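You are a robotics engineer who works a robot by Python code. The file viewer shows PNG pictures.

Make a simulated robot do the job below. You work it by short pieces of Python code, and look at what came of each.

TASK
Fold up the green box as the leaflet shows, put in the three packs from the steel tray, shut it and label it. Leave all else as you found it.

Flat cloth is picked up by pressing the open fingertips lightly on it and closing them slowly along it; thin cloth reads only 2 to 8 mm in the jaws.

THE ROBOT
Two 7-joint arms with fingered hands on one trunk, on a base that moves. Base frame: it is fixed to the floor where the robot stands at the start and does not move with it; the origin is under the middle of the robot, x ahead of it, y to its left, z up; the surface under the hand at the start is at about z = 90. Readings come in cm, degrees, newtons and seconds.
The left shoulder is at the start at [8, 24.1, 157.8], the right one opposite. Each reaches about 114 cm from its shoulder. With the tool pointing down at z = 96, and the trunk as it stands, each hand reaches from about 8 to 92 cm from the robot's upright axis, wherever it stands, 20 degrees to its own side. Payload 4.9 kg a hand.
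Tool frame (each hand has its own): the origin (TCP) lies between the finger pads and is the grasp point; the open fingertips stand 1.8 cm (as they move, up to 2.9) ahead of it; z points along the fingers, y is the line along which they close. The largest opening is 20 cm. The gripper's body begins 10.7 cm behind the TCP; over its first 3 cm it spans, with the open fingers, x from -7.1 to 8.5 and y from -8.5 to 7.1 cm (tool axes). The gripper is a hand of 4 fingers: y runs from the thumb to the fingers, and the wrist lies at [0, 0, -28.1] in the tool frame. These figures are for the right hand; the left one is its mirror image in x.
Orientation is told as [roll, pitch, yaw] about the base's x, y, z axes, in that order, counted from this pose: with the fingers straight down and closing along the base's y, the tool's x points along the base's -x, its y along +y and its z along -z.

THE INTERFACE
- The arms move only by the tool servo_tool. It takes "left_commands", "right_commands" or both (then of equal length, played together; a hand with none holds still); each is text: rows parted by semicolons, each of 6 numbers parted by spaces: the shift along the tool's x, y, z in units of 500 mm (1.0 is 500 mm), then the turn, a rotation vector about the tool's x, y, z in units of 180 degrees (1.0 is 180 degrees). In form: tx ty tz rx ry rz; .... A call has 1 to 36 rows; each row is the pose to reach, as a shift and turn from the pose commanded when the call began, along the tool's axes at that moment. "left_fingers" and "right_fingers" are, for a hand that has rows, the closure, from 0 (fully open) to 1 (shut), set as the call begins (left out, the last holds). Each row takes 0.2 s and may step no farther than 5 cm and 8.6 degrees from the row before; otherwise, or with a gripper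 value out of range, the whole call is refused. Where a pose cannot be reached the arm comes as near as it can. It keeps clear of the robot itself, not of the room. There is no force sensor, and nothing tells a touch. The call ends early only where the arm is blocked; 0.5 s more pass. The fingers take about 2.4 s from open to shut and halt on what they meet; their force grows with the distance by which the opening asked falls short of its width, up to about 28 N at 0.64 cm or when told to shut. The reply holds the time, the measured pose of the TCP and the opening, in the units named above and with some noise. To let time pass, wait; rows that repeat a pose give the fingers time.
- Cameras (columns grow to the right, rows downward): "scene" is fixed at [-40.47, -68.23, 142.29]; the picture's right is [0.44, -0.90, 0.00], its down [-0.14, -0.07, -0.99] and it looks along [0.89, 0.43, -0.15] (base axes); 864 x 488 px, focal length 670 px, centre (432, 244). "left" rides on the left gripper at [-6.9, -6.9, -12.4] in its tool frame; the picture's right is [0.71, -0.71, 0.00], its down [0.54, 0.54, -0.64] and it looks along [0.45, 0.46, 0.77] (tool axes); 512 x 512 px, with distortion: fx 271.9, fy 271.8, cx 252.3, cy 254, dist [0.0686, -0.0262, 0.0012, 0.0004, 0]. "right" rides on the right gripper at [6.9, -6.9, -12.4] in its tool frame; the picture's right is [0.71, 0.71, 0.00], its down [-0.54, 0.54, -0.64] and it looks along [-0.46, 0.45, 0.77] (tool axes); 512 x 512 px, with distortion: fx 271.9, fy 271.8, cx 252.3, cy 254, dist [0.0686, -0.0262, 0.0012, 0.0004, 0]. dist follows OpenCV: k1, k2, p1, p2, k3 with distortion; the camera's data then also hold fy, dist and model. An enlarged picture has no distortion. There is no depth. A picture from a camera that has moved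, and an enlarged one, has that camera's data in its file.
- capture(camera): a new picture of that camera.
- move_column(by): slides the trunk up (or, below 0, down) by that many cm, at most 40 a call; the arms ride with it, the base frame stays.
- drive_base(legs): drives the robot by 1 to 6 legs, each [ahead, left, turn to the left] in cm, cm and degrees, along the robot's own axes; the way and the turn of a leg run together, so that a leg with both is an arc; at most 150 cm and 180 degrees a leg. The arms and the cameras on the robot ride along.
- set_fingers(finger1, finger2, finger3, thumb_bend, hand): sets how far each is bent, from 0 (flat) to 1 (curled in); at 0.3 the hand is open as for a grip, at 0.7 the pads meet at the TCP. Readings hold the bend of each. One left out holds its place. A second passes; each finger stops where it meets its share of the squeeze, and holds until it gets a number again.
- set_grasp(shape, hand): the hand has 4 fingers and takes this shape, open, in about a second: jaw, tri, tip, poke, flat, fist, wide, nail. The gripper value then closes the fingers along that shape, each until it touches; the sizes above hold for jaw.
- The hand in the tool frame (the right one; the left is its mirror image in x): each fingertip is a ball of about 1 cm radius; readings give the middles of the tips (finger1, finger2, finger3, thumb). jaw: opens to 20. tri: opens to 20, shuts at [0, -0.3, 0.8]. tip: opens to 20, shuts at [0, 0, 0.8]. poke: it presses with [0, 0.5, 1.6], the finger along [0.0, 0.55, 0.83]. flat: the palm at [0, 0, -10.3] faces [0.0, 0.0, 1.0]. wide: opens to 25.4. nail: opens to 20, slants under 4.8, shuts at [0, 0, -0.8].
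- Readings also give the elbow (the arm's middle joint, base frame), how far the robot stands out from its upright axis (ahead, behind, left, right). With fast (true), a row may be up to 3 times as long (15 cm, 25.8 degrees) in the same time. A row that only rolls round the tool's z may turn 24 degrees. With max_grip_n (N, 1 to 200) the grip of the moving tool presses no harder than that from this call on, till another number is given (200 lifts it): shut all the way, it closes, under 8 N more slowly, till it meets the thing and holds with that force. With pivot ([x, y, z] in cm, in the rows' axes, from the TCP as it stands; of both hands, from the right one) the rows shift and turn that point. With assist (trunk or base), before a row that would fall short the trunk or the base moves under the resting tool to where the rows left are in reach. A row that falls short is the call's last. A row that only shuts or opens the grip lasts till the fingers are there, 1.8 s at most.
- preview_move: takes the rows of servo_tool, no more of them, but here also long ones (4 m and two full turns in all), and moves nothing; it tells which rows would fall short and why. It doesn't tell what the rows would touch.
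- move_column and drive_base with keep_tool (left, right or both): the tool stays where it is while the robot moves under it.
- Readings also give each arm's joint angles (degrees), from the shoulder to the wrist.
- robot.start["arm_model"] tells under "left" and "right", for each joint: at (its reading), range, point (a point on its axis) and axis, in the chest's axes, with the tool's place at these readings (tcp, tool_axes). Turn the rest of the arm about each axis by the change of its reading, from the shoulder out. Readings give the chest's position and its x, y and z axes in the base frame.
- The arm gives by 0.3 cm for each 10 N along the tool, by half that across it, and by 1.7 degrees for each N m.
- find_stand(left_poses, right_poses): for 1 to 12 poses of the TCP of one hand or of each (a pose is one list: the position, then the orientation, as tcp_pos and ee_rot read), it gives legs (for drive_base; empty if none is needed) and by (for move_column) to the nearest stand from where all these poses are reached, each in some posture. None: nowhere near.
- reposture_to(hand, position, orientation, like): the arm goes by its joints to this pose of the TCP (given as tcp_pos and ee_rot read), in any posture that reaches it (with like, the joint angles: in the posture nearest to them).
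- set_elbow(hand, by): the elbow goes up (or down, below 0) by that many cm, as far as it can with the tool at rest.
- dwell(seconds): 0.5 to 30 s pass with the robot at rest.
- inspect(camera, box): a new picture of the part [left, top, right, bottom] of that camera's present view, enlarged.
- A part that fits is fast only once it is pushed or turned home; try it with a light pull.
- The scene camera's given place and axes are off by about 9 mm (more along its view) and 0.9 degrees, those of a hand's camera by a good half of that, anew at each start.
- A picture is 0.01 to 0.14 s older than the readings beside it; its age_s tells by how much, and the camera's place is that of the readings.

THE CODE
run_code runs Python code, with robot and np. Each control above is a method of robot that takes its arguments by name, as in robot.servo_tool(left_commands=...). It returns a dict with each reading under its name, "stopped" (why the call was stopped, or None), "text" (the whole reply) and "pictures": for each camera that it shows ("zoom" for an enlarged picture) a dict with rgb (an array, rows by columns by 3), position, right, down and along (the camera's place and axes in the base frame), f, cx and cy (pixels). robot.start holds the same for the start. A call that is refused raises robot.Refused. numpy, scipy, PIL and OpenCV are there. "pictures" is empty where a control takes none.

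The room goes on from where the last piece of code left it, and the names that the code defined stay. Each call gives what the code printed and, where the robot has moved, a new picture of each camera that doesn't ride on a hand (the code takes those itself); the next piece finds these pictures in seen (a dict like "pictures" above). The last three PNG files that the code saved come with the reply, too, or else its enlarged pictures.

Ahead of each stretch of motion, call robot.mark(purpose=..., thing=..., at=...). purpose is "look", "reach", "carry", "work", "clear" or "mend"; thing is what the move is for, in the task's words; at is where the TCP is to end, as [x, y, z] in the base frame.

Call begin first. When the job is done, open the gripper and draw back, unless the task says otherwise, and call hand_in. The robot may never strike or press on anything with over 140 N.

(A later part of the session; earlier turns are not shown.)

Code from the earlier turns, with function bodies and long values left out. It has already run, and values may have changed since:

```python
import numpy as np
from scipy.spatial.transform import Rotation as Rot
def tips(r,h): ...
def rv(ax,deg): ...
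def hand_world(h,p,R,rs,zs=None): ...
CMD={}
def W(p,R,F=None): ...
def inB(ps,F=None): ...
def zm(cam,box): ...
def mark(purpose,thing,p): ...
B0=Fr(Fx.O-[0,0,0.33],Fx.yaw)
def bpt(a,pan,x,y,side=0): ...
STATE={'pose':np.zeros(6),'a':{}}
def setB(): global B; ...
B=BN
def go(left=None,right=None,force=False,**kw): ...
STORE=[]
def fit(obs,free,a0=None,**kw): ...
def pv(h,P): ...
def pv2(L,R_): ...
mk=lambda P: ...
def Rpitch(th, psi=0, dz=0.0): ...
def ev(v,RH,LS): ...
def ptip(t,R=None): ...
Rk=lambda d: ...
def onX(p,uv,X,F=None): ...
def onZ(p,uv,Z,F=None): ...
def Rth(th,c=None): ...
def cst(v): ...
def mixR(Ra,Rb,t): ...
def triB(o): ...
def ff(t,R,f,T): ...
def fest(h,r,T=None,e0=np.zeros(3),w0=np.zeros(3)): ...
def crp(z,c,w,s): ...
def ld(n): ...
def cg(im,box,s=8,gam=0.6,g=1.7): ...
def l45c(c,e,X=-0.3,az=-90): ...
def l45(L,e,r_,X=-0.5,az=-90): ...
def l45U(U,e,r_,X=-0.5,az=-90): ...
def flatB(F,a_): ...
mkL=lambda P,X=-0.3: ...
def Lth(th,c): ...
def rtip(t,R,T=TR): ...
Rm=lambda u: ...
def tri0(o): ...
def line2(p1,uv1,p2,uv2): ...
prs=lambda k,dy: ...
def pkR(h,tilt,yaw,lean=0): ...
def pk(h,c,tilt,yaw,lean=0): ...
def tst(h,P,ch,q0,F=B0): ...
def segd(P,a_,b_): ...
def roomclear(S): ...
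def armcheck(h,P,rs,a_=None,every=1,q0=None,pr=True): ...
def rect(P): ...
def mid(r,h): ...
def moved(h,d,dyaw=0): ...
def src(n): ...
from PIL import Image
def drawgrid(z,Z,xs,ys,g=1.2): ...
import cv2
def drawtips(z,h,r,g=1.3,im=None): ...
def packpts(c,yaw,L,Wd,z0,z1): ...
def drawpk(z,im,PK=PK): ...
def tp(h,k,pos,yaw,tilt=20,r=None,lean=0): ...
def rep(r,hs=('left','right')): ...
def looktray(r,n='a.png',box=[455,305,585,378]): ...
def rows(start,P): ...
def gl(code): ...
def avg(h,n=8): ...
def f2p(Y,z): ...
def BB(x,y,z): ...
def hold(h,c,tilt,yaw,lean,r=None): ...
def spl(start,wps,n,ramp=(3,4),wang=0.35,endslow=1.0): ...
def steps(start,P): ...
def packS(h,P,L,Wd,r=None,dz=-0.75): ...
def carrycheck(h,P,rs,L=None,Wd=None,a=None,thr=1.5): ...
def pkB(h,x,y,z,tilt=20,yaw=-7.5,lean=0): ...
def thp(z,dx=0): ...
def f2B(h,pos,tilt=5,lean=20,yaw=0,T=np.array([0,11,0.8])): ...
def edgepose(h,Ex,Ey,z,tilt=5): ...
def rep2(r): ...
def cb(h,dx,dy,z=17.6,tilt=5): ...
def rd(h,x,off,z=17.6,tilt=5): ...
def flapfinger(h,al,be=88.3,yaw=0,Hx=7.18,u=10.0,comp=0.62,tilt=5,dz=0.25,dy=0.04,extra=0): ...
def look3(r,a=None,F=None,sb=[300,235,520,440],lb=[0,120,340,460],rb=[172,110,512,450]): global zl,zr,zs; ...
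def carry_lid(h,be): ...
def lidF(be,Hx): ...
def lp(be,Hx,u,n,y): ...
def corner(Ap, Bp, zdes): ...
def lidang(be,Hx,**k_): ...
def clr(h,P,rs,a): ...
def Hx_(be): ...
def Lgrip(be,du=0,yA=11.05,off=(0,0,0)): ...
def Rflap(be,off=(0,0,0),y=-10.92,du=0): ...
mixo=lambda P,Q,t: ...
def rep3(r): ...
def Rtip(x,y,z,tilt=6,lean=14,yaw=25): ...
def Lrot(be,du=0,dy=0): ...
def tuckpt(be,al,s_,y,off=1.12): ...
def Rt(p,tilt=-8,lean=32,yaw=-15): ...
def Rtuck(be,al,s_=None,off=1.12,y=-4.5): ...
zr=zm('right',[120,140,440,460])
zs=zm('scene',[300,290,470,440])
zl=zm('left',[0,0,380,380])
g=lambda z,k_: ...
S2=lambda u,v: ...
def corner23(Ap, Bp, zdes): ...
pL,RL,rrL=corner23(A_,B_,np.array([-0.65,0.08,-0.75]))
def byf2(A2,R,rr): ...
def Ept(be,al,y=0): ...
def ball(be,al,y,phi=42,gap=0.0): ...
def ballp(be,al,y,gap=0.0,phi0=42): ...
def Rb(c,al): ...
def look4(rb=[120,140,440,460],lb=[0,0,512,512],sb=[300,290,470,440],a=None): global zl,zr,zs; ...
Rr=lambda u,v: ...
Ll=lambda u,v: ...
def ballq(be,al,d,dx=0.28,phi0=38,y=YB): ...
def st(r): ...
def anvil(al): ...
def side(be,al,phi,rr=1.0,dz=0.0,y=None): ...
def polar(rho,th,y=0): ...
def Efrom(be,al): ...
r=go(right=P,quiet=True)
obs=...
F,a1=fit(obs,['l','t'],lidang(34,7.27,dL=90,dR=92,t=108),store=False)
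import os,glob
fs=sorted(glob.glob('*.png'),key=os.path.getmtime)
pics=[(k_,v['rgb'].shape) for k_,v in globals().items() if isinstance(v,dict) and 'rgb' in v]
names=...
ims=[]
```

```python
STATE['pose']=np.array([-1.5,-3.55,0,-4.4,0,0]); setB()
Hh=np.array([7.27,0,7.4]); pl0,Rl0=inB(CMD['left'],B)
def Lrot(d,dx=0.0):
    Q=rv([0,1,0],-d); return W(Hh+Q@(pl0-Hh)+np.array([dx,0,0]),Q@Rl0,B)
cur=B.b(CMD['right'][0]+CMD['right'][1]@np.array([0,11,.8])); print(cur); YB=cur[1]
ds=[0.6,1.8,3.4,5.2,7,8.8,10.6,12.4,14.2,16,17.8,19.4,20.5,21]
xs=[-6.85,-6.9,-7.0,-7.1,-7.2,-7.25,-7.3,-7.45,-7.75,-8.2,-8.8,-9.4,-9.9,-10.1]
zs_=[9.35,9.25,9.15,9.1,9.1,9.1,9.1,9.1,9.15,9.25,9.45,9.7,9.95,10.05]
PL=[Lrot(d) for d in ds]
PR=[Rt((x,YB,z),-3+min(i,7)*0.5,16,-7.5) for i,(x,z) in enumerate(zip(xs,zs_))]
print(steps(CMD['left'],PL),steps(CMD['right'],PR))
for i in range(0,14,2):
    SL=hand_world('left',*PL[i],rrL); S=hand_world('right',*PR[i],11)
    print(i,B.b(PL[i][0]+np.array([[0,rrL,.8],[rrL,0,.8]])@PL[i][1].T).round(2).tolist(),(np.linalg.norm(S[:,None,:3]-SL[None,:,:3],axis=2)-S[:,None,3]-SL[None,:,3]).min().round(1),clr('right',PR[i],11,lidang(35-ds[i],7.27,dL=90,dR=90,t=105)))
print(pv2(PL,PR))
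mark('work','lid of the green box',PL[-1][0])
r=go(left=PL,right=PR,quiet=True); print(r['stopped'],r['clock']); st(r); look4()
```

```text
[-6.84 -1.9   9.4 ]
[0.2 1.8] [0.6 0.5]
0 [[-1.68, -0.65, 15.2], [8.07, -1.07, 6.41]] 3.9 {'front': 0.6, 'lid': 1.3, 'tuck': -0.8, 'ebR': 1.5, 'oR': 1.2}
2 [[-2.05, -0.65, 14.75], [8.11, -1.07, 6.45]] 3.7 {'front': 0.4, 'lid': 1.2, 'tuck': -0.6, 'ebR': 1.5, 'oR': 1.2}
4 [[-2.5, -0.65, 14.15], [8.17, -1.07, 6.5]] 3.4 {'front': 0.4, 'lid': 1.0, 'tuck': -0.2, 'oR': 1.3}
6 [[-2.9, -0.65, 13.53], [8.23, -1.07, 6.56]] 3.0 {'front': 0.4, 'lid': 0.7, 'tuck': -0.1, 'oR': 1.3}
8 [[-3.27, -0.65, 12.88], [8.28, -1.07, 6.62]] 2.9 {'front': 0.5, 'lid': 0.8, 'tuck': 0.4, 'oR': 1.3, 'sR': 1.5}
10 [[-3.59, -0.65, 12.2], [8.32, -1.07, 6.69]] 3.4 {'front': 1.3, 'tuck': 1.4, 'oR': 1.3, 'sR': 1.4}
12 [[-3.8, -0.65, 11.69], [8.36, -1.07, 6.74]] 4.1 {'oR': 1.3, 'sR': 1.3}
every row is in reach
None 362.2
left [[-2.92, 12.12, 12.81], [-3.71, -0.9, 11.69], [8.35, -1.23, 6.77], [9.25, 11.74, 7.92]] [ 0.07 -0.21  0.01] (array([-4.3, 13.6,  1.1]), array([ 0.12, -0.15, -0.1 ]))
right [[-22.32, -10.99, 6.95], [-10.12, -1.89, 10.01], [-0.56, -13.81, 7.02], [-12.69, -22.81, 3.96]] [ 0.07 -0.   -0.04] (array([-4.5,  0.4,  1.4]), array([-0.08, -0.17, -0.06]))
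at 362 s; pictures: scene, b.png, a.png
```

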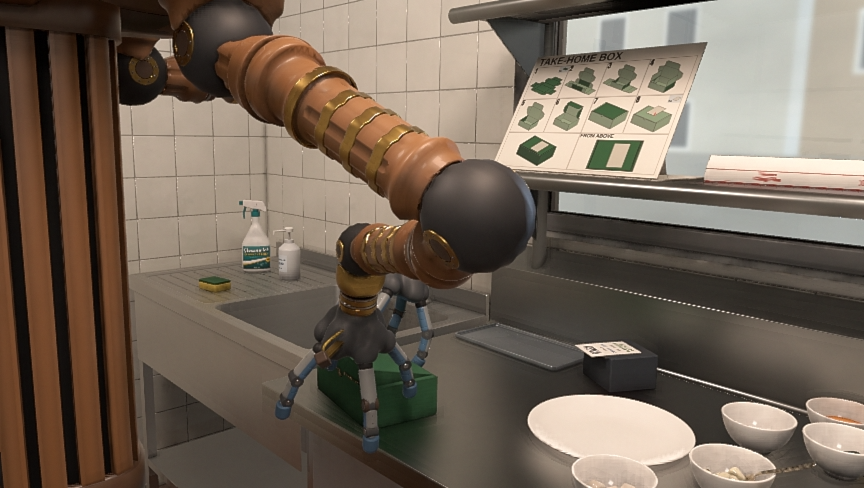

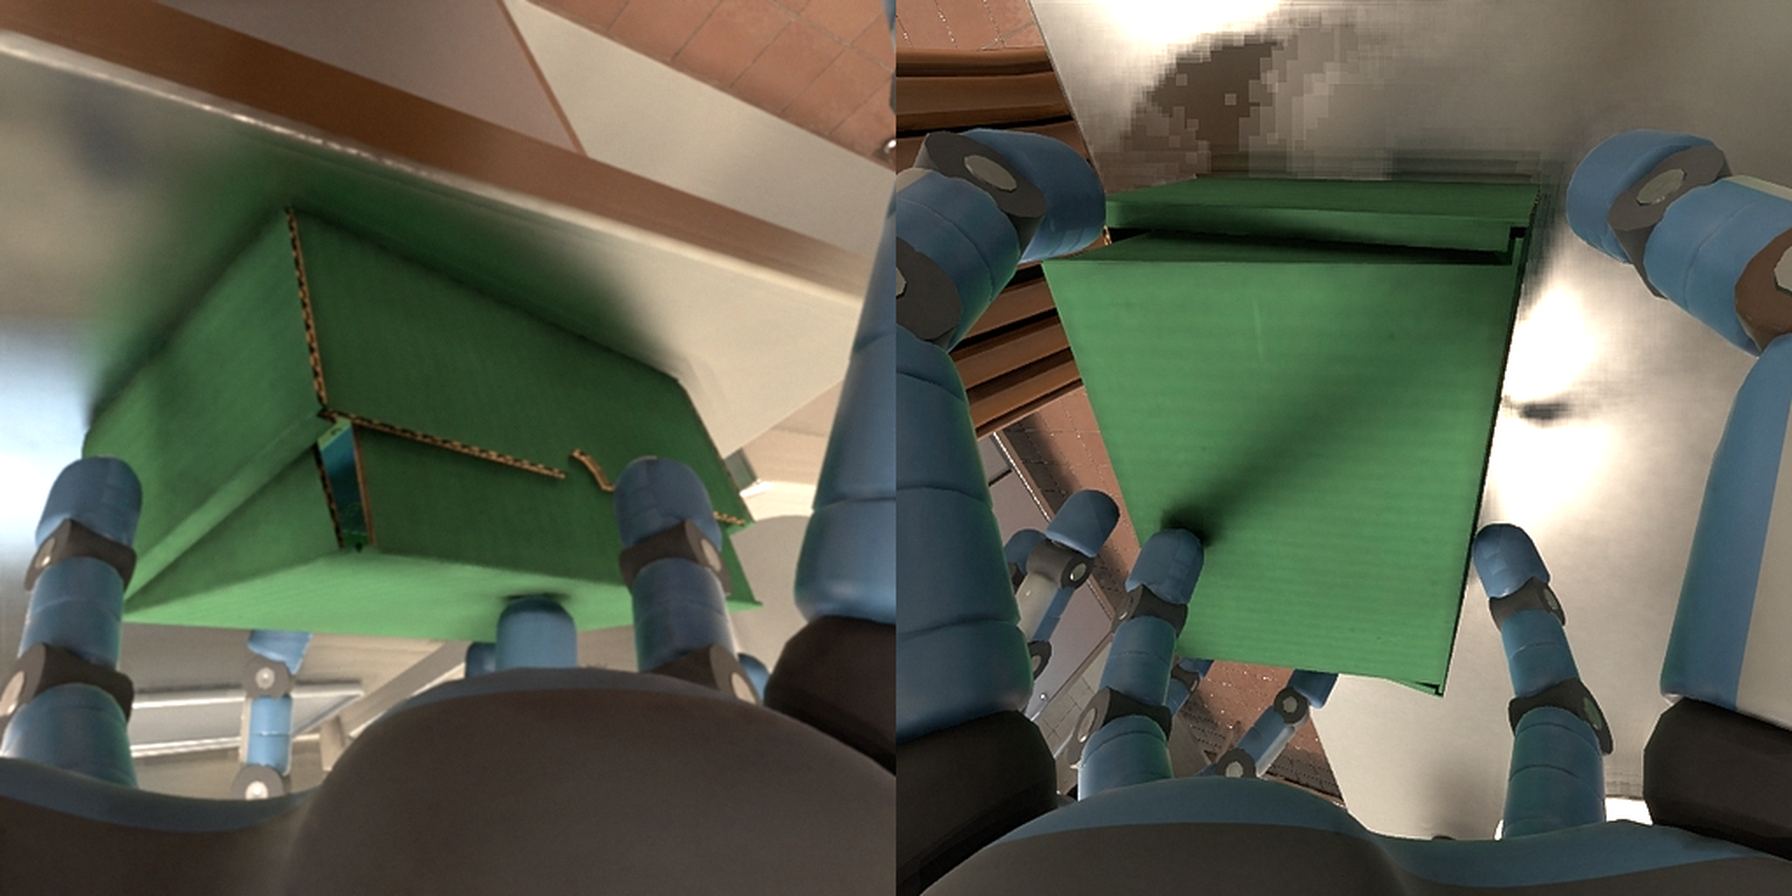

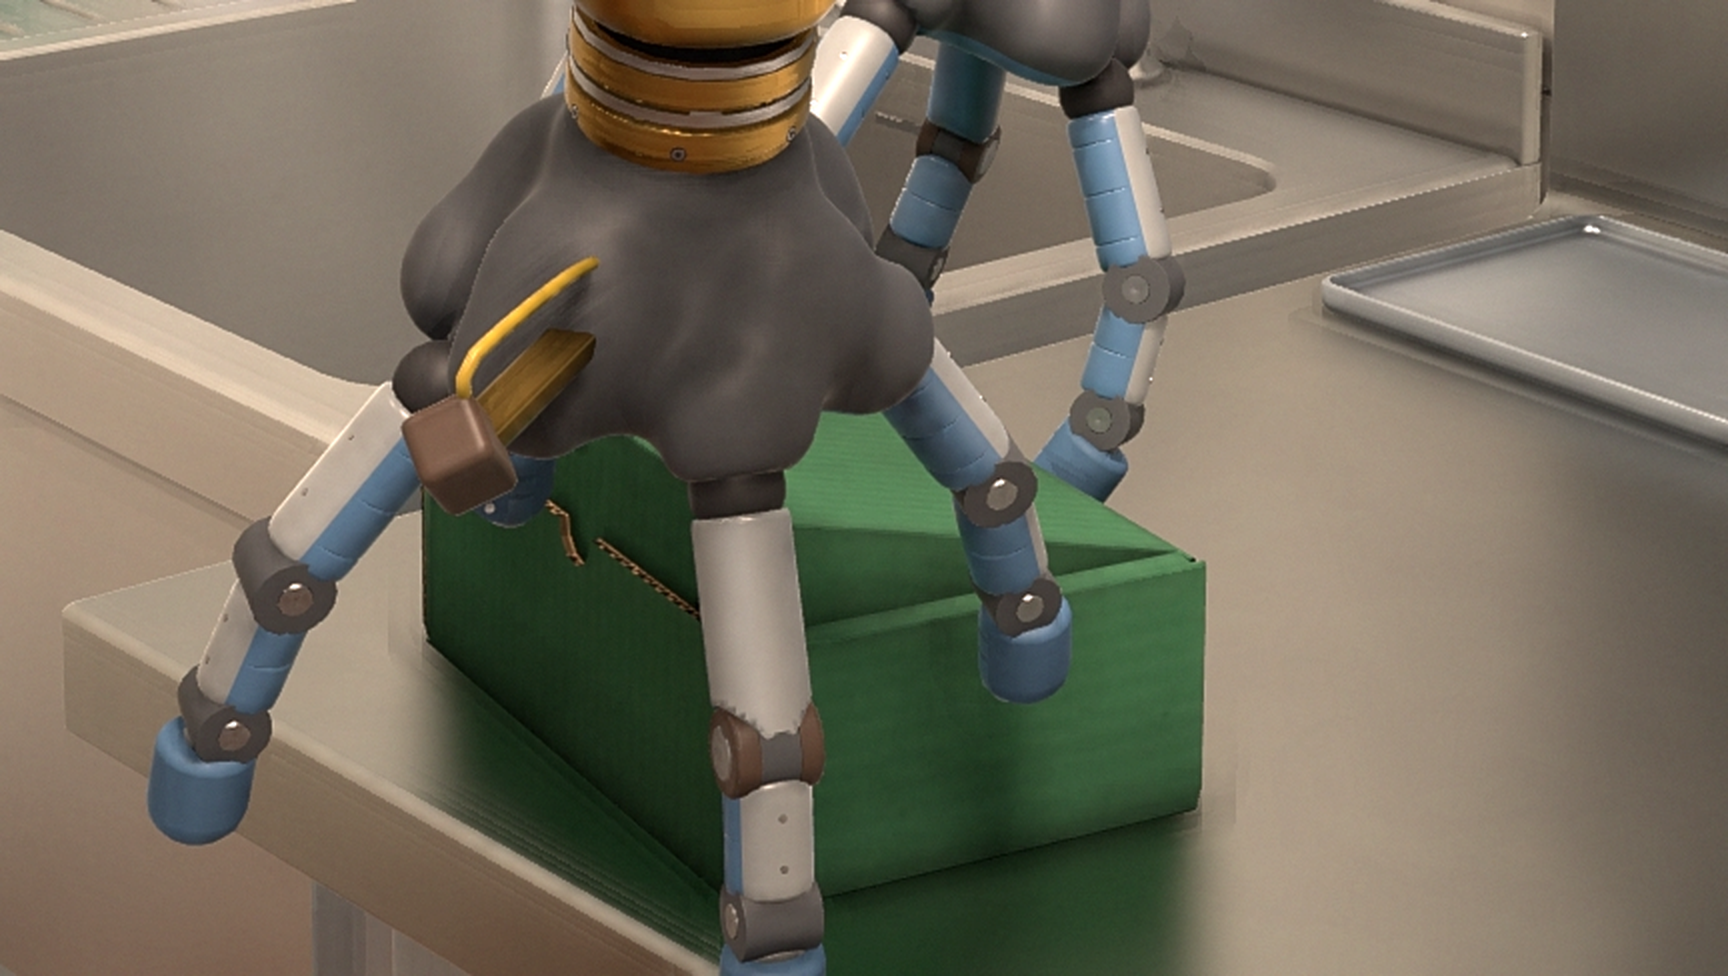

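```python
obs=[(zr,Rr(325,411),'front',-14.5,-11,0),(zr,Rr(289,209),'front',-7.22,-11,0),(zr,Rr(677,378),'front',-7.22,11,0),(zr,Rr(748,523),'front',-14.5,11,0),(zr,Rr(346,548),'lid',28.3,-10.05,0),(zr,Rr(762,603),'lid',28.3,10.05,0),
(zs,S2(1194,558),'back',14.3,-11,0),(zs,S2(430,640),'front',-7.22,11,0),(zl,Ll(1043,263),'lid',28.3,10.05,0),(zl,Ll(1441,692),'back',14.3,-11,0)]
F,a1=fit(obs,['l'],lidang(14,7.27,dL=90,dR=92,t=100),store=False); be=180-a1['b']-a1['l']; print(be)
c=B.b(tips(r,'left'))[1]-Hh; print('n',np.hypot(c[0],c[2])*np.sin(np.arctan2(c[2],-c[0])-np.radians(be)))
tot=21+be+1.5
ds=21+(tot-21)*np.array([0.06,0.18,0.34,0.5,0.66,0.8,0.91,0.97,1,1])
PL=[Lrot(d) for d in ds]; print(tot,B.b(PL[-1][0]+np.array([[0,rrL,.8],[rrL,0,.8],[-rrL,0,.8]])@PL[-1][1].T).round(2))
assert 34<tot<39
mark('work','lid of the green box',PL[-1][0])
r=go(left=PL,quiet=True); print(r['stopped'],r['clock']); st(r); look4()
```

```text
pose [-1.4  -3.5  -0.02 -4.99 -0.2   0.02] {'l': (np.float64(77.1), np.float64(0.3))} res mm [1.  0.8 0.6 1.7 2.8 0.6 1.4 1.6 3.  0.3]
13.257544258721964
n 1.6595524690494774
35.757544258721964 [[-4.54 -0.65  8.62]
 [ 8.49 -1.07  7.05]
 [-3.95 12.4   9.99]]
None 364.3
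left [[-4.07, 12.15, 10.08], [-4.49, -0.81, 8.78], [8.38, -1.19, 7.05], [8.95, 11.77, 8.46]] [-0.03 -0.18  0.05] (array([ 2.5, 11.6, -1.1]), array([-0.02, -0.14, -0.06]))
right [[-22.32, -11.04, 6.95], [-10.13, -1.91, 10.01], [-0.56, -13.81, 7.02], [-12.67, -22.84, 3.96]] [ 0.07 -0.02 -0.04] (array([-4.6,  1.9,  1.6]), array([-0.08, -0.17, -0.12]))
at 364 s; pictures: scene, b.png, a.png
```

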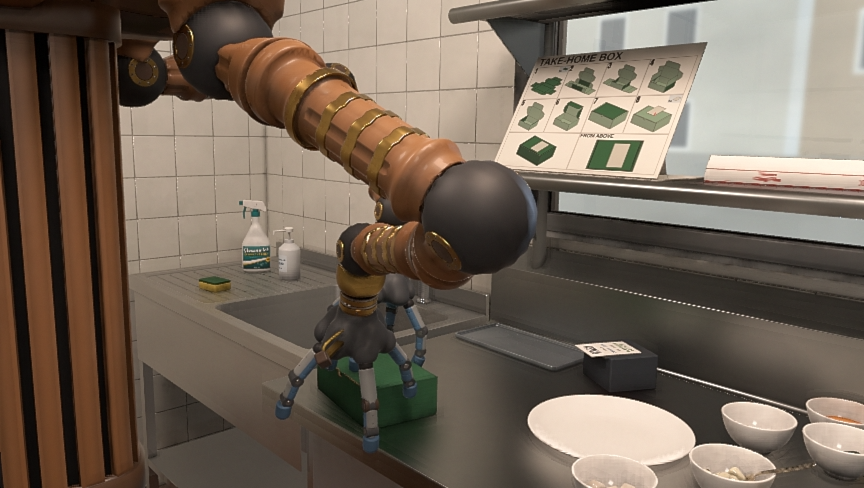

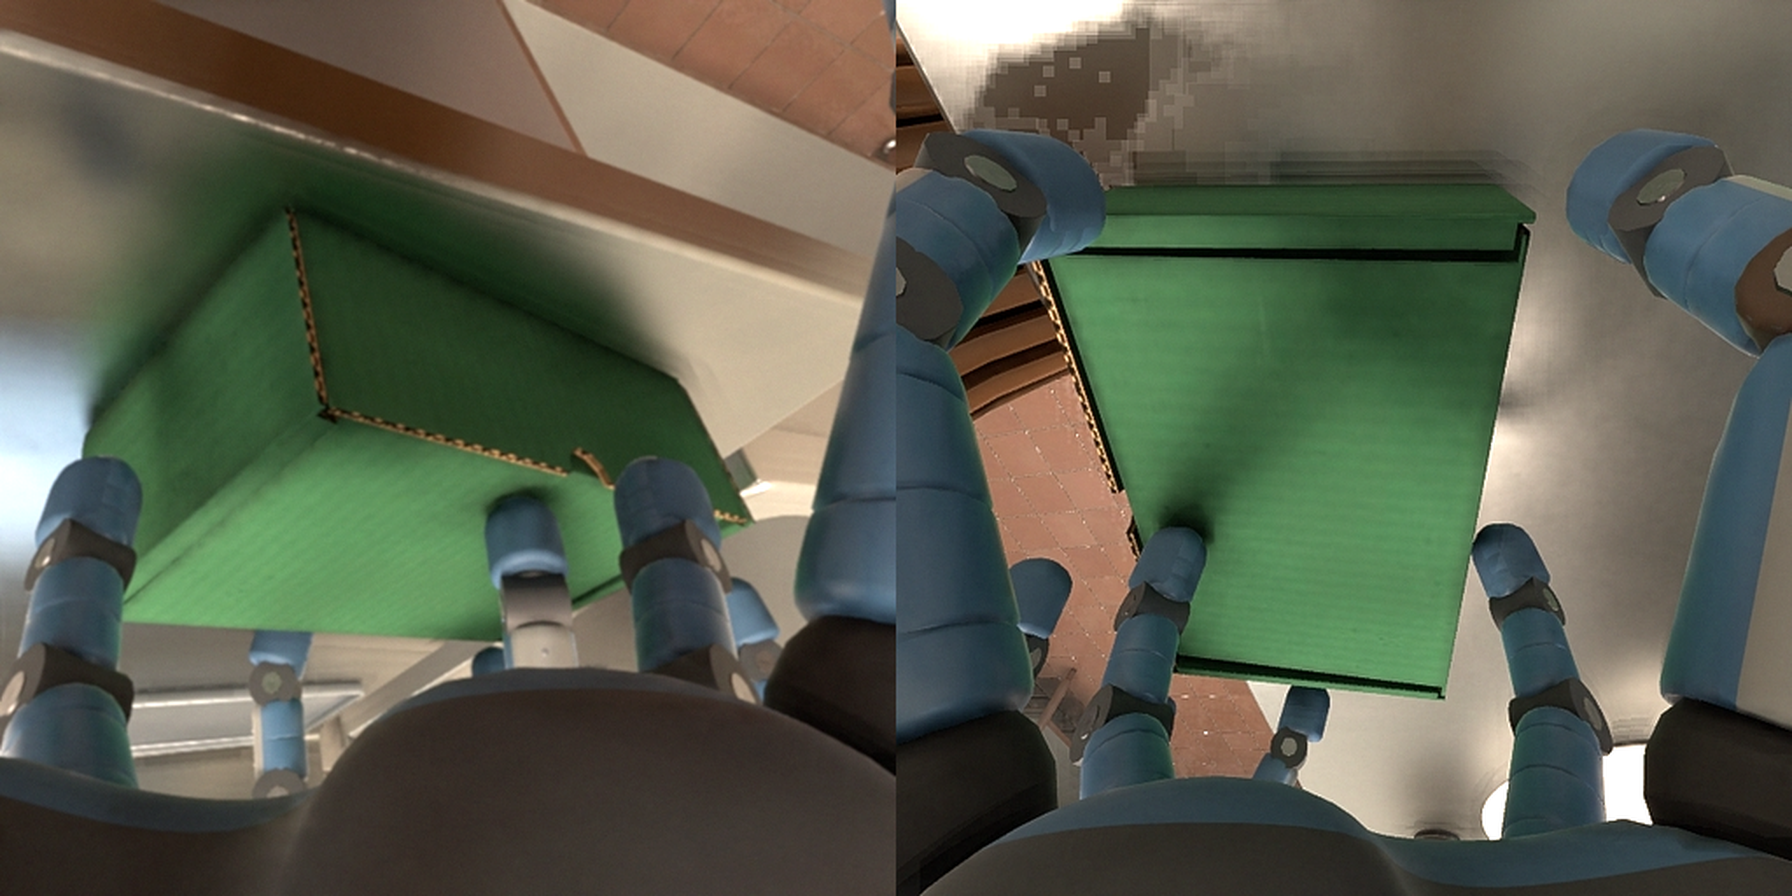

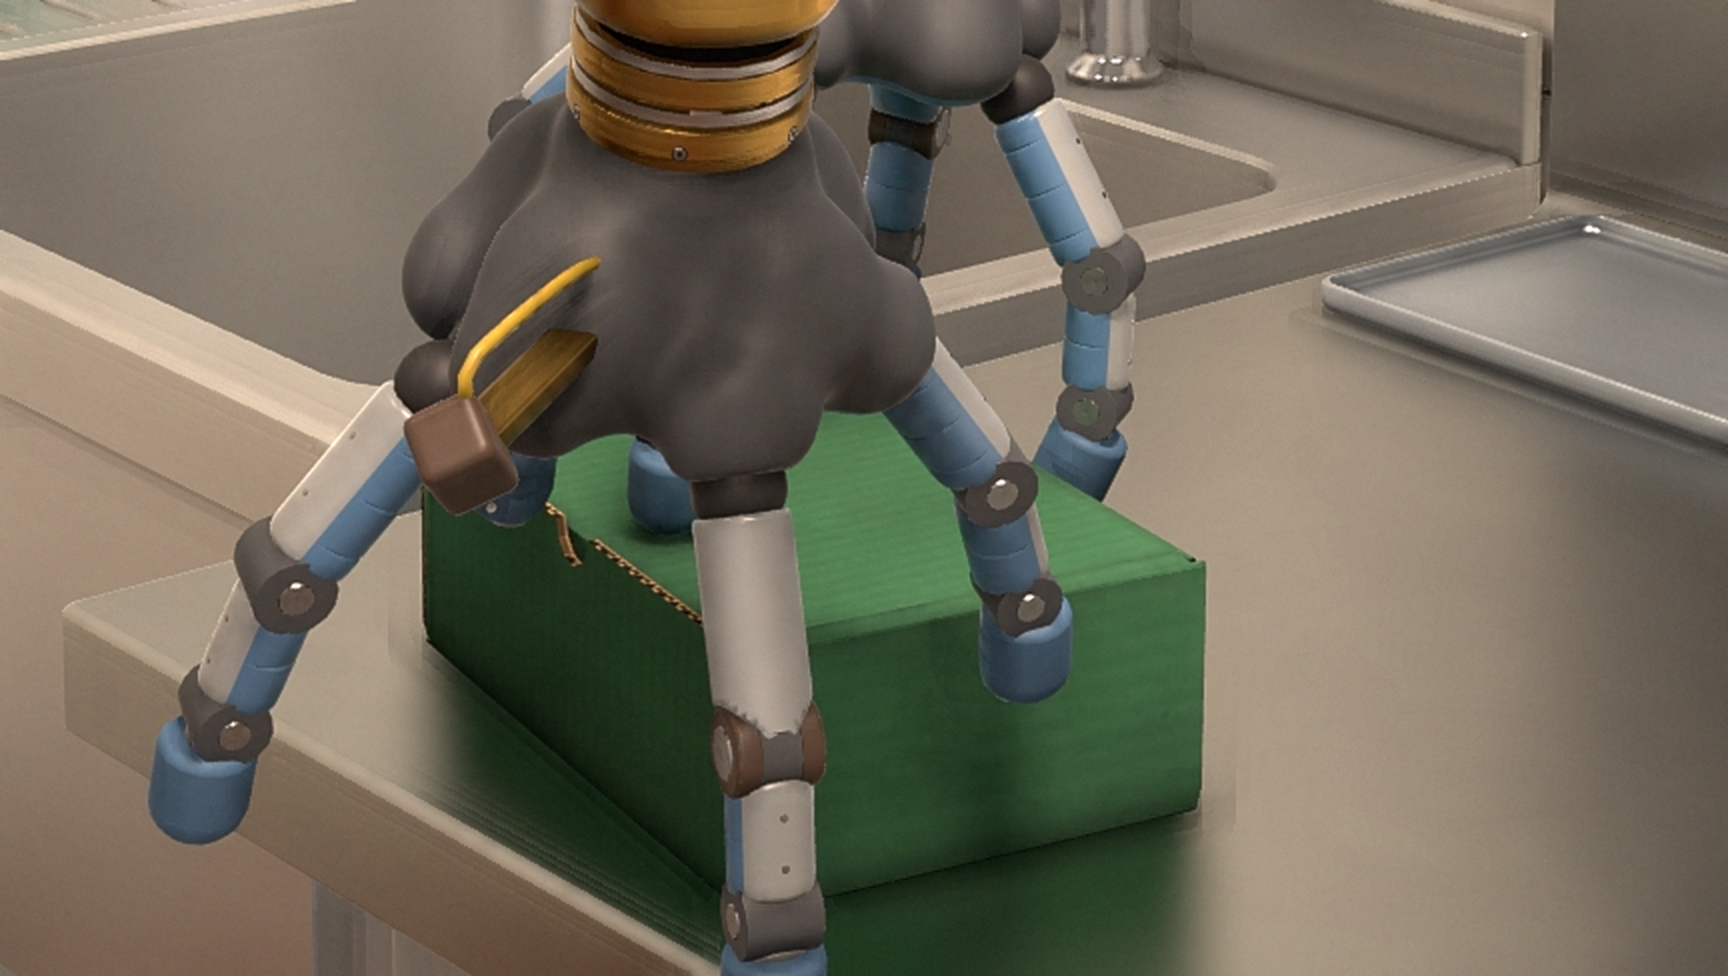

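```python
zf=zm('scene',[500,118,670,185]); zd=zm('scene',[565,325,675,400]); zc=zm('right',[190,250,400,340])
Image.fromarray(g(zf,1.3)).resize((1728,976),Image.LANCZOS).save('a.png')
Image.fromarray(g(zd,1.8)).resize((1728,976),Image.LANCZOS).save('b.png')
Image.fromarray(g(zc,2.2)).resize((1024,1024),Image.LANCZOS).save('c.png')
```

```text
at 364 s; pictures: a.png, b.png, c.png
```

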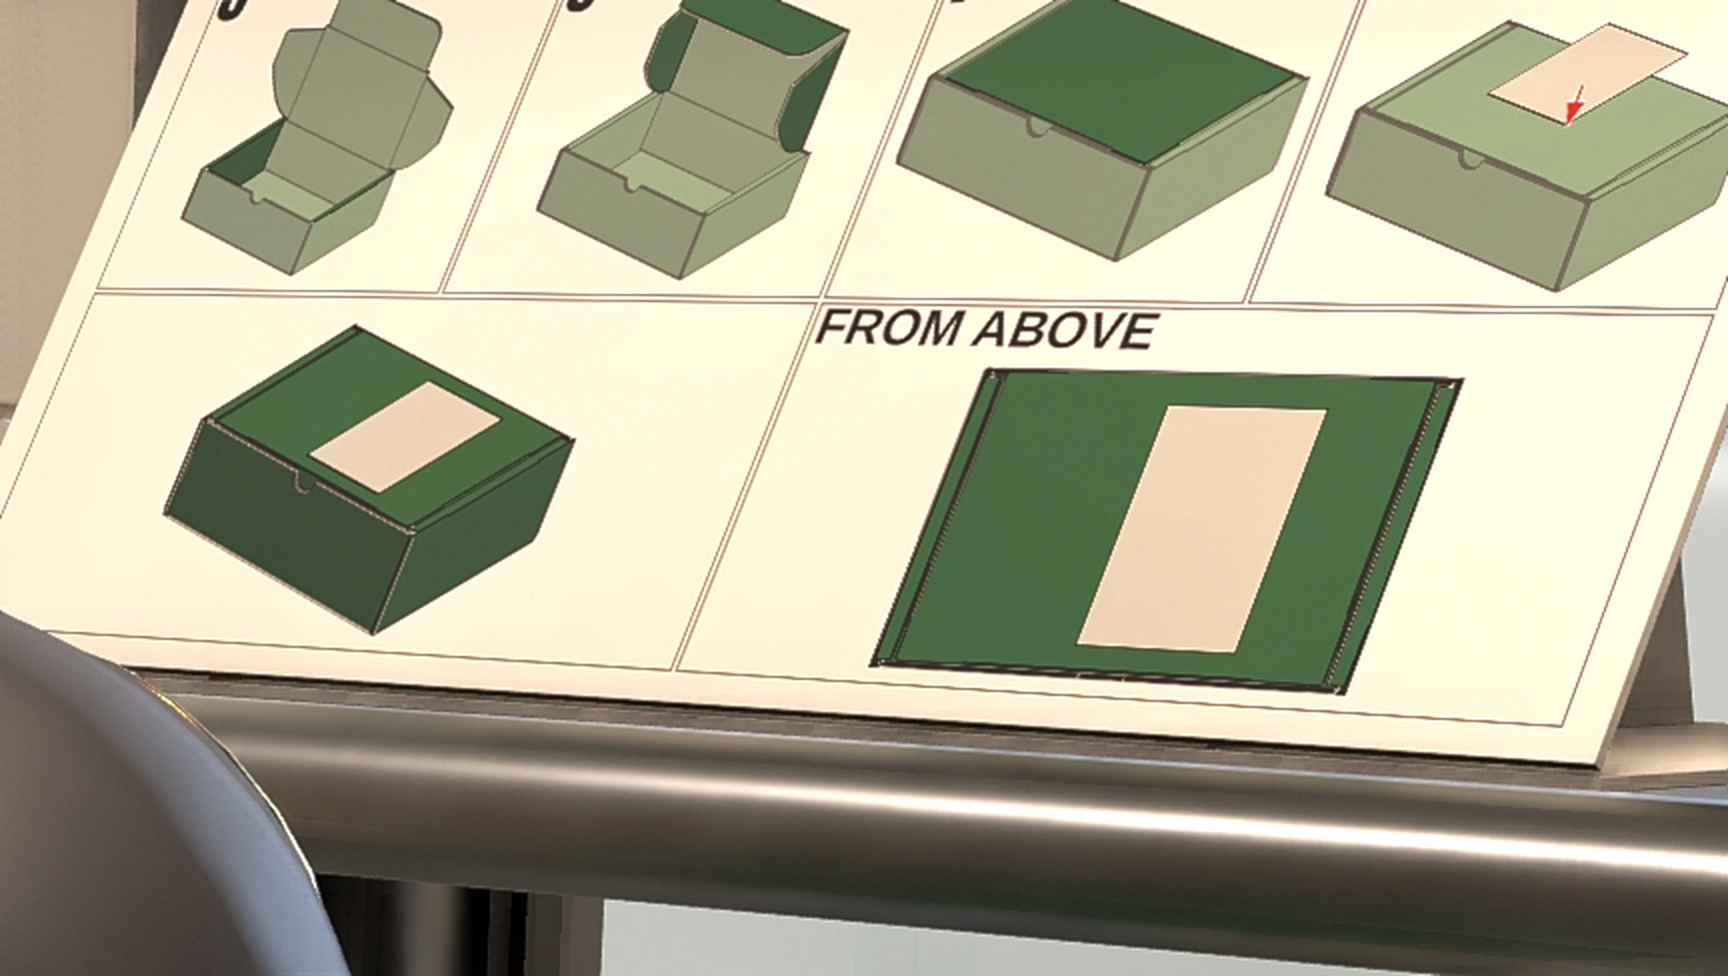

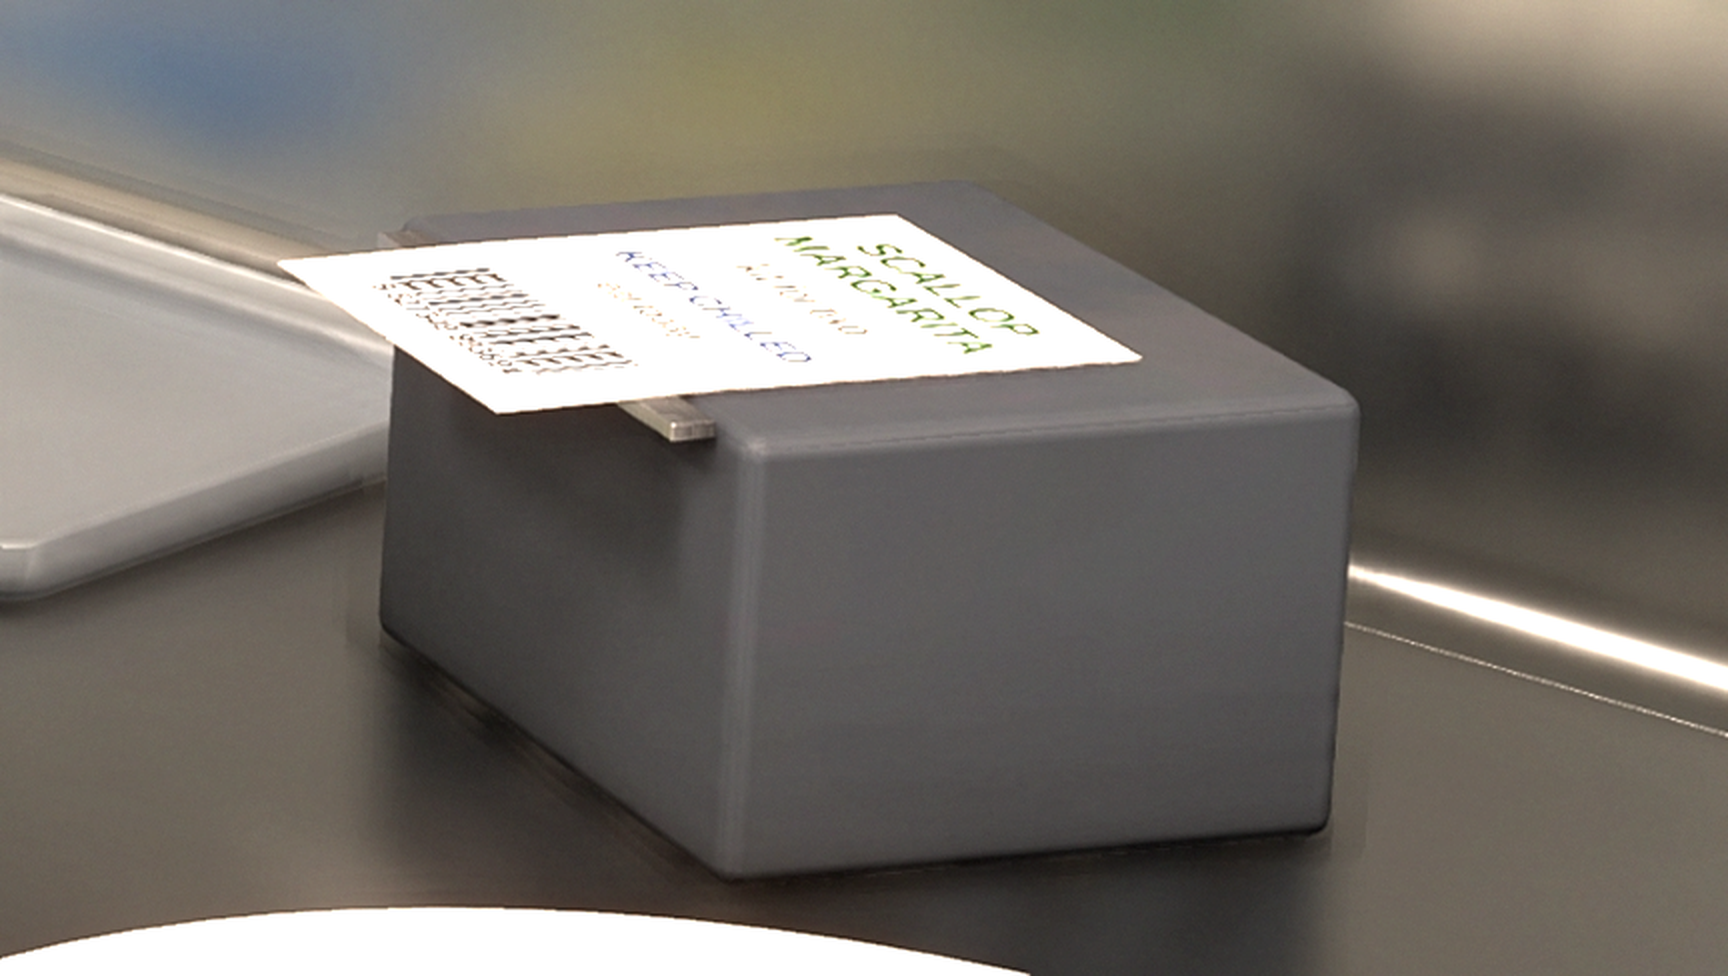

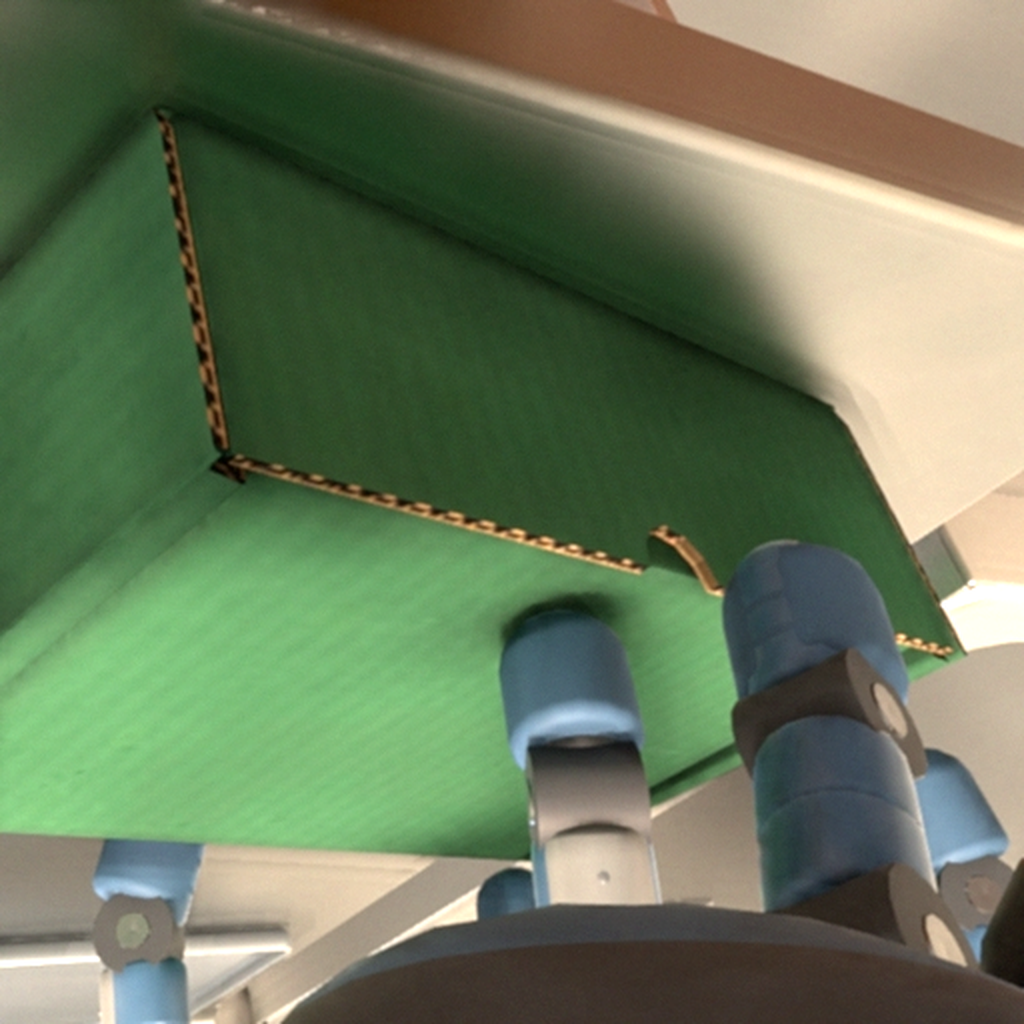

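```python
Hm=cv2.getPerspectiveTransform(np.float32([(987,368),(1465,379),(1346,694),(869,665)]),np.float32([(7.35,11.4),(7.35,-11.4),(-7.35,-11.4),(-7.35,11.4)]))
LC=cv2.perspectiveTransform(np.float32([[(1168,405),(1328,410),(1235,653),(1076,645)]]),Hm)[0]; print(LC.round(2),LC.mean(0).round(2))
for uv in[(277,262),(497,413),(1142,358),(897,215)]: print(onZ(zd,S2(*uv),7.5,B0).round(2))
print('lip',onZ(zd,S2(670,427),7.4,B0).round(2),'disp bottom',[onZ(zd,S2(*uv),0,B0).round(1) for uv in[(380,625),(730,878),(1330,830)]])
def Rlab(yaw,pitch,roll=0):
    R=np.c_[[0,-1,0],[0,0,-1],[1,0,0]].astype(float)   # thumb up, pointing along +X
    return rv([0,0,1],yaw)@rv([0,1,0],pitch)@rv([1,0,0],roll)@R
print(np.linalg.det(Rlab(0,0)))
def tipat(c,R): return np.array(c,float)-0.8*R[:,2],R
u=np.array([np.cos(np.radians(-22)),np.sin(np.radians(-22)),0]); E0=np.array([39.65,-20.75,7.5])
pg=W(*tipat(E0+1.4*u,Rlab(-22,12)),B0); pre=W(*tipat(E0-4*u+[0,0,1.2],Rlab(-22,13)),B0)
p0,R0=inB(CMD['right'],B0); print(p0.round(1))
Rg=Rlab(-22,13); print('rot',np.degrees(Rot.from_matrix(Rg@R0.T).magnitude()))
w=[(np.array([-11,-21,16.]),mixR(R0,Rg,0.12)),(np.array([3,-25,24.]),mixR(R0,Rg,0.45)),(np.array([20,-19,19.]),mixR(R0,Rg,0.82)),(E0-9*u+[0,0,4],mixR(R0,Rg,0.97))]
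P=spl(CMD['right'],[W(*x,B0) for x in w]+[pre],24,ramp=(3,4)); print(steps(CMD['right'],P))
ash=lidang(0,7.27,dL=90,dR=90,t=90)
q=armcheck('right',P+[pg],[14.6,4,14.6,4],ash,every=2); print(pv('right',P+[pg]))
```

```text
[[ 5.76  1.84]
 [ 5.73 -5.73]
 [-5.78 -5.73]
 [-5.83  1.77]] [-0.03 -1.96]
[ 40.94 -17.35   7.5 ]
[ 37.92 -24.52   7.5 ]
[ 48.76 -28.64   7.5 ]
[ 51.73 -21.58   7.5 ]
lip [ 39.89 -26.32   7.4 ] disp bottom [array([ 45.2, -16.4,   0. ]), array([ 40.9, -27.2,   0. ]), array([ 50.6, -31.5,   0. ])]
1.0
[-13.9 -15.2   7.8]
rot 116.02646065680511
[3.3 7.2]
r 0 [-14. -16.   8.] [  78.   73. -140.  145.   37.  -64.    2.] 0.0 el [-25. -62.  46.] {} {}
r 2 [-13. -18.  12.] [  73.   81. -139.  147.   37.  -64.    7.] 1.6 el [-21. -62.  52.] {} {}
r 4 [-11. -21.  16.] [  64.   96. -137.  147.   39.  -62.   14.] 6.1 el [-14. -60.  64.] {} {}
r 6 [ -6. -24.  20.] [  52.  108. -136.  147.   41.  -64.   18.] 7.3 el [ -7. -54.  74.] {} {}
r 8 [ -0. -25.  23.] [  43.  114. -135.  147.   44.  -69.   15.] 4.3 el [ -3. -48.  78.] {} {}
r 10 [  6. -25.  24.] [  35.  112. -136.  146.   44.  -78.    9.] 0.0 el [  0. -43.  77.] {} {}
r 12 [ 12. -23.  23.] [  28.  106. -138.  139.   39.  -90.    1.] 0.0 el [  4. -39.  72.] {} {}
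r 14 [ 17. -20.  21.] [  24.   96. -139.  129.   30. -100.  -11.] 0.0 el [  6. -37.  64.] {} {}
r 16 [ 22. -18.  17.] [  22.   89. -140.  118.   20. -103.  -22.] 0.0 el [  6. -35.  58.] {} {}
r 18 [ 28. -17.  14.] [  21.   82. -140.  106.   11. -100.  -31.] 0.0 el [  6. -34.  53.] {} {}
r 20 [ 32. -18.  11.] [  21.   77. -141.   95.    3.  -96.  -37.] 0.0 el [  5. -34.  49.] {} {}
r 22 [ 35. -19.   9.] [  21.   75. -141.   90.    0.  -92.  -38.] 0.0 el [  4. -34.  48.] {} {}
r 24 [ 40. -21.   8.] [  20.   73. -141.   79.   -1.  -84.  -38.] 0.0 el [  4. -33.  47.] {'disp': 1.9, 'label': 2.8} {}
right hand would fall short: row 3, 4, 5, 6, 7, 8, 9, 10, 11, 16, 17, 18, 19, 20, 21, 22, 23, 24, 25 (row 3: joint 4 at its end (1 is at the shoulder); short by 1.8 cm and 2.0 degrees; another posture of the arm reaches the last pose; with assist the robot looks for a place from which the rows are in reach)
at 364 s; pictures: scene
```

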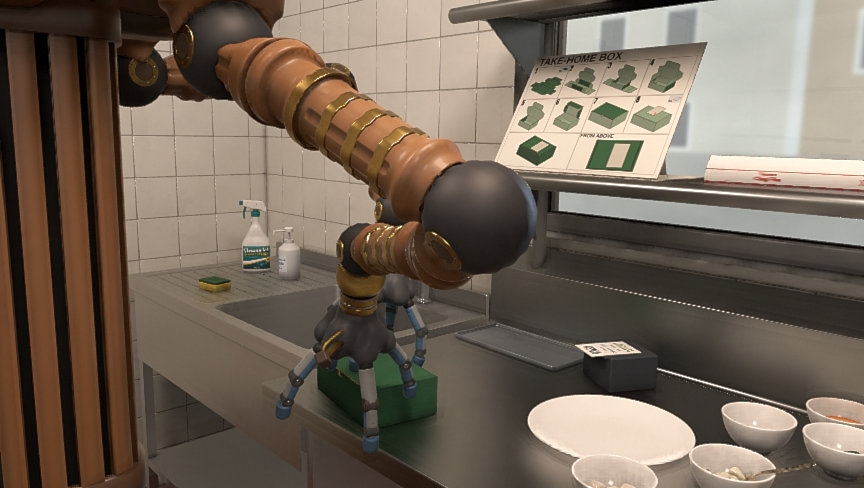

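```python
E0=np.array([39.45,-20.9,7.5]); YL=-21.5; u=np.array([np.cos(np.radians(YL)),np.sin(np.radians(YL)),0])
def bywrist(wp,R): return np.array(wp,float)+28.1*R[:,2],R
print('wrist now',(p0-28.1*R0[:,2]).round(1))
for pitch in(13,20):
    Rg=Rlab(YL,pitch+1); pg=W(*tipat(E0+1.4*u,Rlab(YL,pitch)),B0); pre=W(*tipat(E0-4*u+[0,0,1.0],Rg),B0)
    w=[bywrist((-9,-27,38),mixR(R0,Rg,0.06)),bywrist((1,-29,38.5),mixR(R0,Rg,0.3)),bywrist((5,-22,33),mixR(R0,Rg,0.6)),bywrist((6,-13,22.5+0.3*(pitch-13)),mixR(R0,Rg,0.9))]
    print([x[0].round(0) for x in w])
    P=spl(CMD['right'],[W(*x,B0) for x in w]+[pre],24,ramp=(3,4)); print(steps(CMD['right'],P))
    q=armcheck('right',P+[pg],[14.6,4,14.6,4],ash,every=2); print(pv('right',P+[pg]))
```

```text
wrist now [-15.8 -22.8  34.8]
[array([ -6., -22.,  11.]), array([  9., -32.,  12.]), array([ 21., -33.,  13.]), array([ 30., -24.,  12.])]
[3.2 8.6]
r 0 [-13. -16.   8.] [  78.   73. -140.  144.   37.  -63.    2.] 0.0 el [-25. -62.  46.] {} {}
r 2 [-11. -18.   9.] [  72.   81. -138.  143.   40.  -58.    5.] 0.0 el [-20. -62.  52.] {} {'front': 0.6, 'lid': 1.0, 'tuck': 1.2, 'efR': 0.8, 'dR': 1.4, 'oR': 0.5, 'sR': 0.6, 'iR': 0.6}
r 4 [ -6. -22.  11.] [  67.   90. -137.  140.   45.  -51.    4.] 0.0 el [-16. -62.  60.] {} {}
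r 6 [ -2. -26.  11.] [  63.   96. -137.  137.   46.  -50.    2.] 0.0 el [-13. -60.  64.] {} {}
r 8 [  3. -29.  12.] [  60.   99. -137.  134.   45.  -51.   -3.] 0.0 el [-11. -59.  67.] {} {}
r 10 [  8. -32.  12.] [  57.  100. -137.  129.   44.  -53.   -7.] 0.0 el [ -9. -57.  67.] {} {}
r 12 [ 15. -34.  12.] [  51.   98. -137.  124.   36.  -63.  -11.] 0.0 el [ -6. -54.  66.] {} {}
r 14 [ 21. -33.  12.] [  45.   94. -138.  119.   27.  -73.  -17.] 0.0 el [ -3. -51.  63.] {} {}
r 16 [ 25. -29.  13.] [  39.   88. -138.  114.   17.  -84.  -24.] 0.0 el [  0. -47.  58.] {} {}
r 18 [ 29. -25.  12.] [  33.   81. -139.  106.    6.  -92.  -34.] 0.0 el [  2. -42.  53.] {} {}
r 20 [ 33. -21.  10.] [  27.   77. -140.   97.    0.  -92.  -38.] 0.0 el [  3. -38.  49.] {} {}
r 22 [ 35. -19.   9.] [  24.   74. -140.   91.   -2.  -91.  -40.] 0.0 el [  3. -36.  47.] {} {}
r 24 [ 40. -21.   8.] [  22.   73. -140.   80.   -3.  -83.  -40.] 0.0 el [  3. -35.  46.] {'disp': 2.1, 'label': 2.7} {}
right hand would fall short: row 22, 23, 24, 25 (row 22: the arm would meet the other arm; short by 0.9 cm and 1.0 degrees; another posture of the arm reaches the last pose; with assist the robot looks for a place from which the rows are in reach)
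[array([ -6., -22.,  11.]), array([  8., -32.,  11.]), array([ 20., -31.,  11.]), array([ 28., -24.,  11.])]
[3.1 8.3]
r 0 [-13. -16.   8.] [  78.   73. -140.  144.   37.  -63.    2.] 0.0 el [-25. -62.  46.] {} {}
r 2 [-11. -18.   9.] [  73.   80. -138.  143.   40.  -58.    4.] 0.0 el [-20. -62.  52.] {} {'front': 0.6, 'lid': 1.0, 'tuck': 1.2, 'efR': 0.8, 'dR': 1.4, 'oR': 0.5, 'sR': 0.6, 'iR': 0.6}
r 4 [ -6. -22.  11.] [  67.   90. -137.  140.   45.  -50.    4.] 0.0 el [-16. -62.  60.] {} {}
r 6 [ -2. -25.  11.] [  63.   96. -137.  137.   47.  -49.    1.] 0.0 el [-13. -60.  64.] {} {}
r 8 [  3. -29.  12.] [  60.   99. -137.  134.   47.  -50.   -4.] 0.0 el [-11. -59.  67.] {} {}
r 10 [  8. -32.  11.] [  57.  100. -137.  128.   46.  -51.   -9.] 0.0 el [ -9. -57.  68.] {} {}
r 12 [ 14. -33.  11.] [  51.   98. -137.  124.   38.  -61.  -13.] 0.0 el [ -6. -54.  65.] {} {}
r 14 [ 20. -32.  11.] [  45.   94. -138.  119.   29.  -70.  -19.] 0.0 el [ -2. -51.  62.] {} {}
r 16 [ 24. -28.  12.] [  38.   89. -138.  115.   20.  -80.  -26.] 0.0 el [  1. -47.  59.] {} {}
r 18 [ 28. -24.  11.] [  32.   83. -139.  108.   10.  -88.  -35.] 0.0 el [  3. -42.  54.] {} {}
r 20 [ 32. -21.  10.] [  27.   80. -139.  100.    7.  -87.  -39.] 0.0 el [  4. -39.  52.] {} {}
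r 22 [ 35. -19.   9.] [  25.   78. -139.   94.    5.  -85.  -41.] 0.0 el [  4. -37.  50.] {} {}
r 24 [ 40. -21.   8.] [  23.   77. -139.   84.    4.  -78.  -42.] 0.0 el [  4. -35.  49.] {'disp': 2.6, 'label': 2.6} {}
every row is in reach
at 364 s; pictures: scene
```

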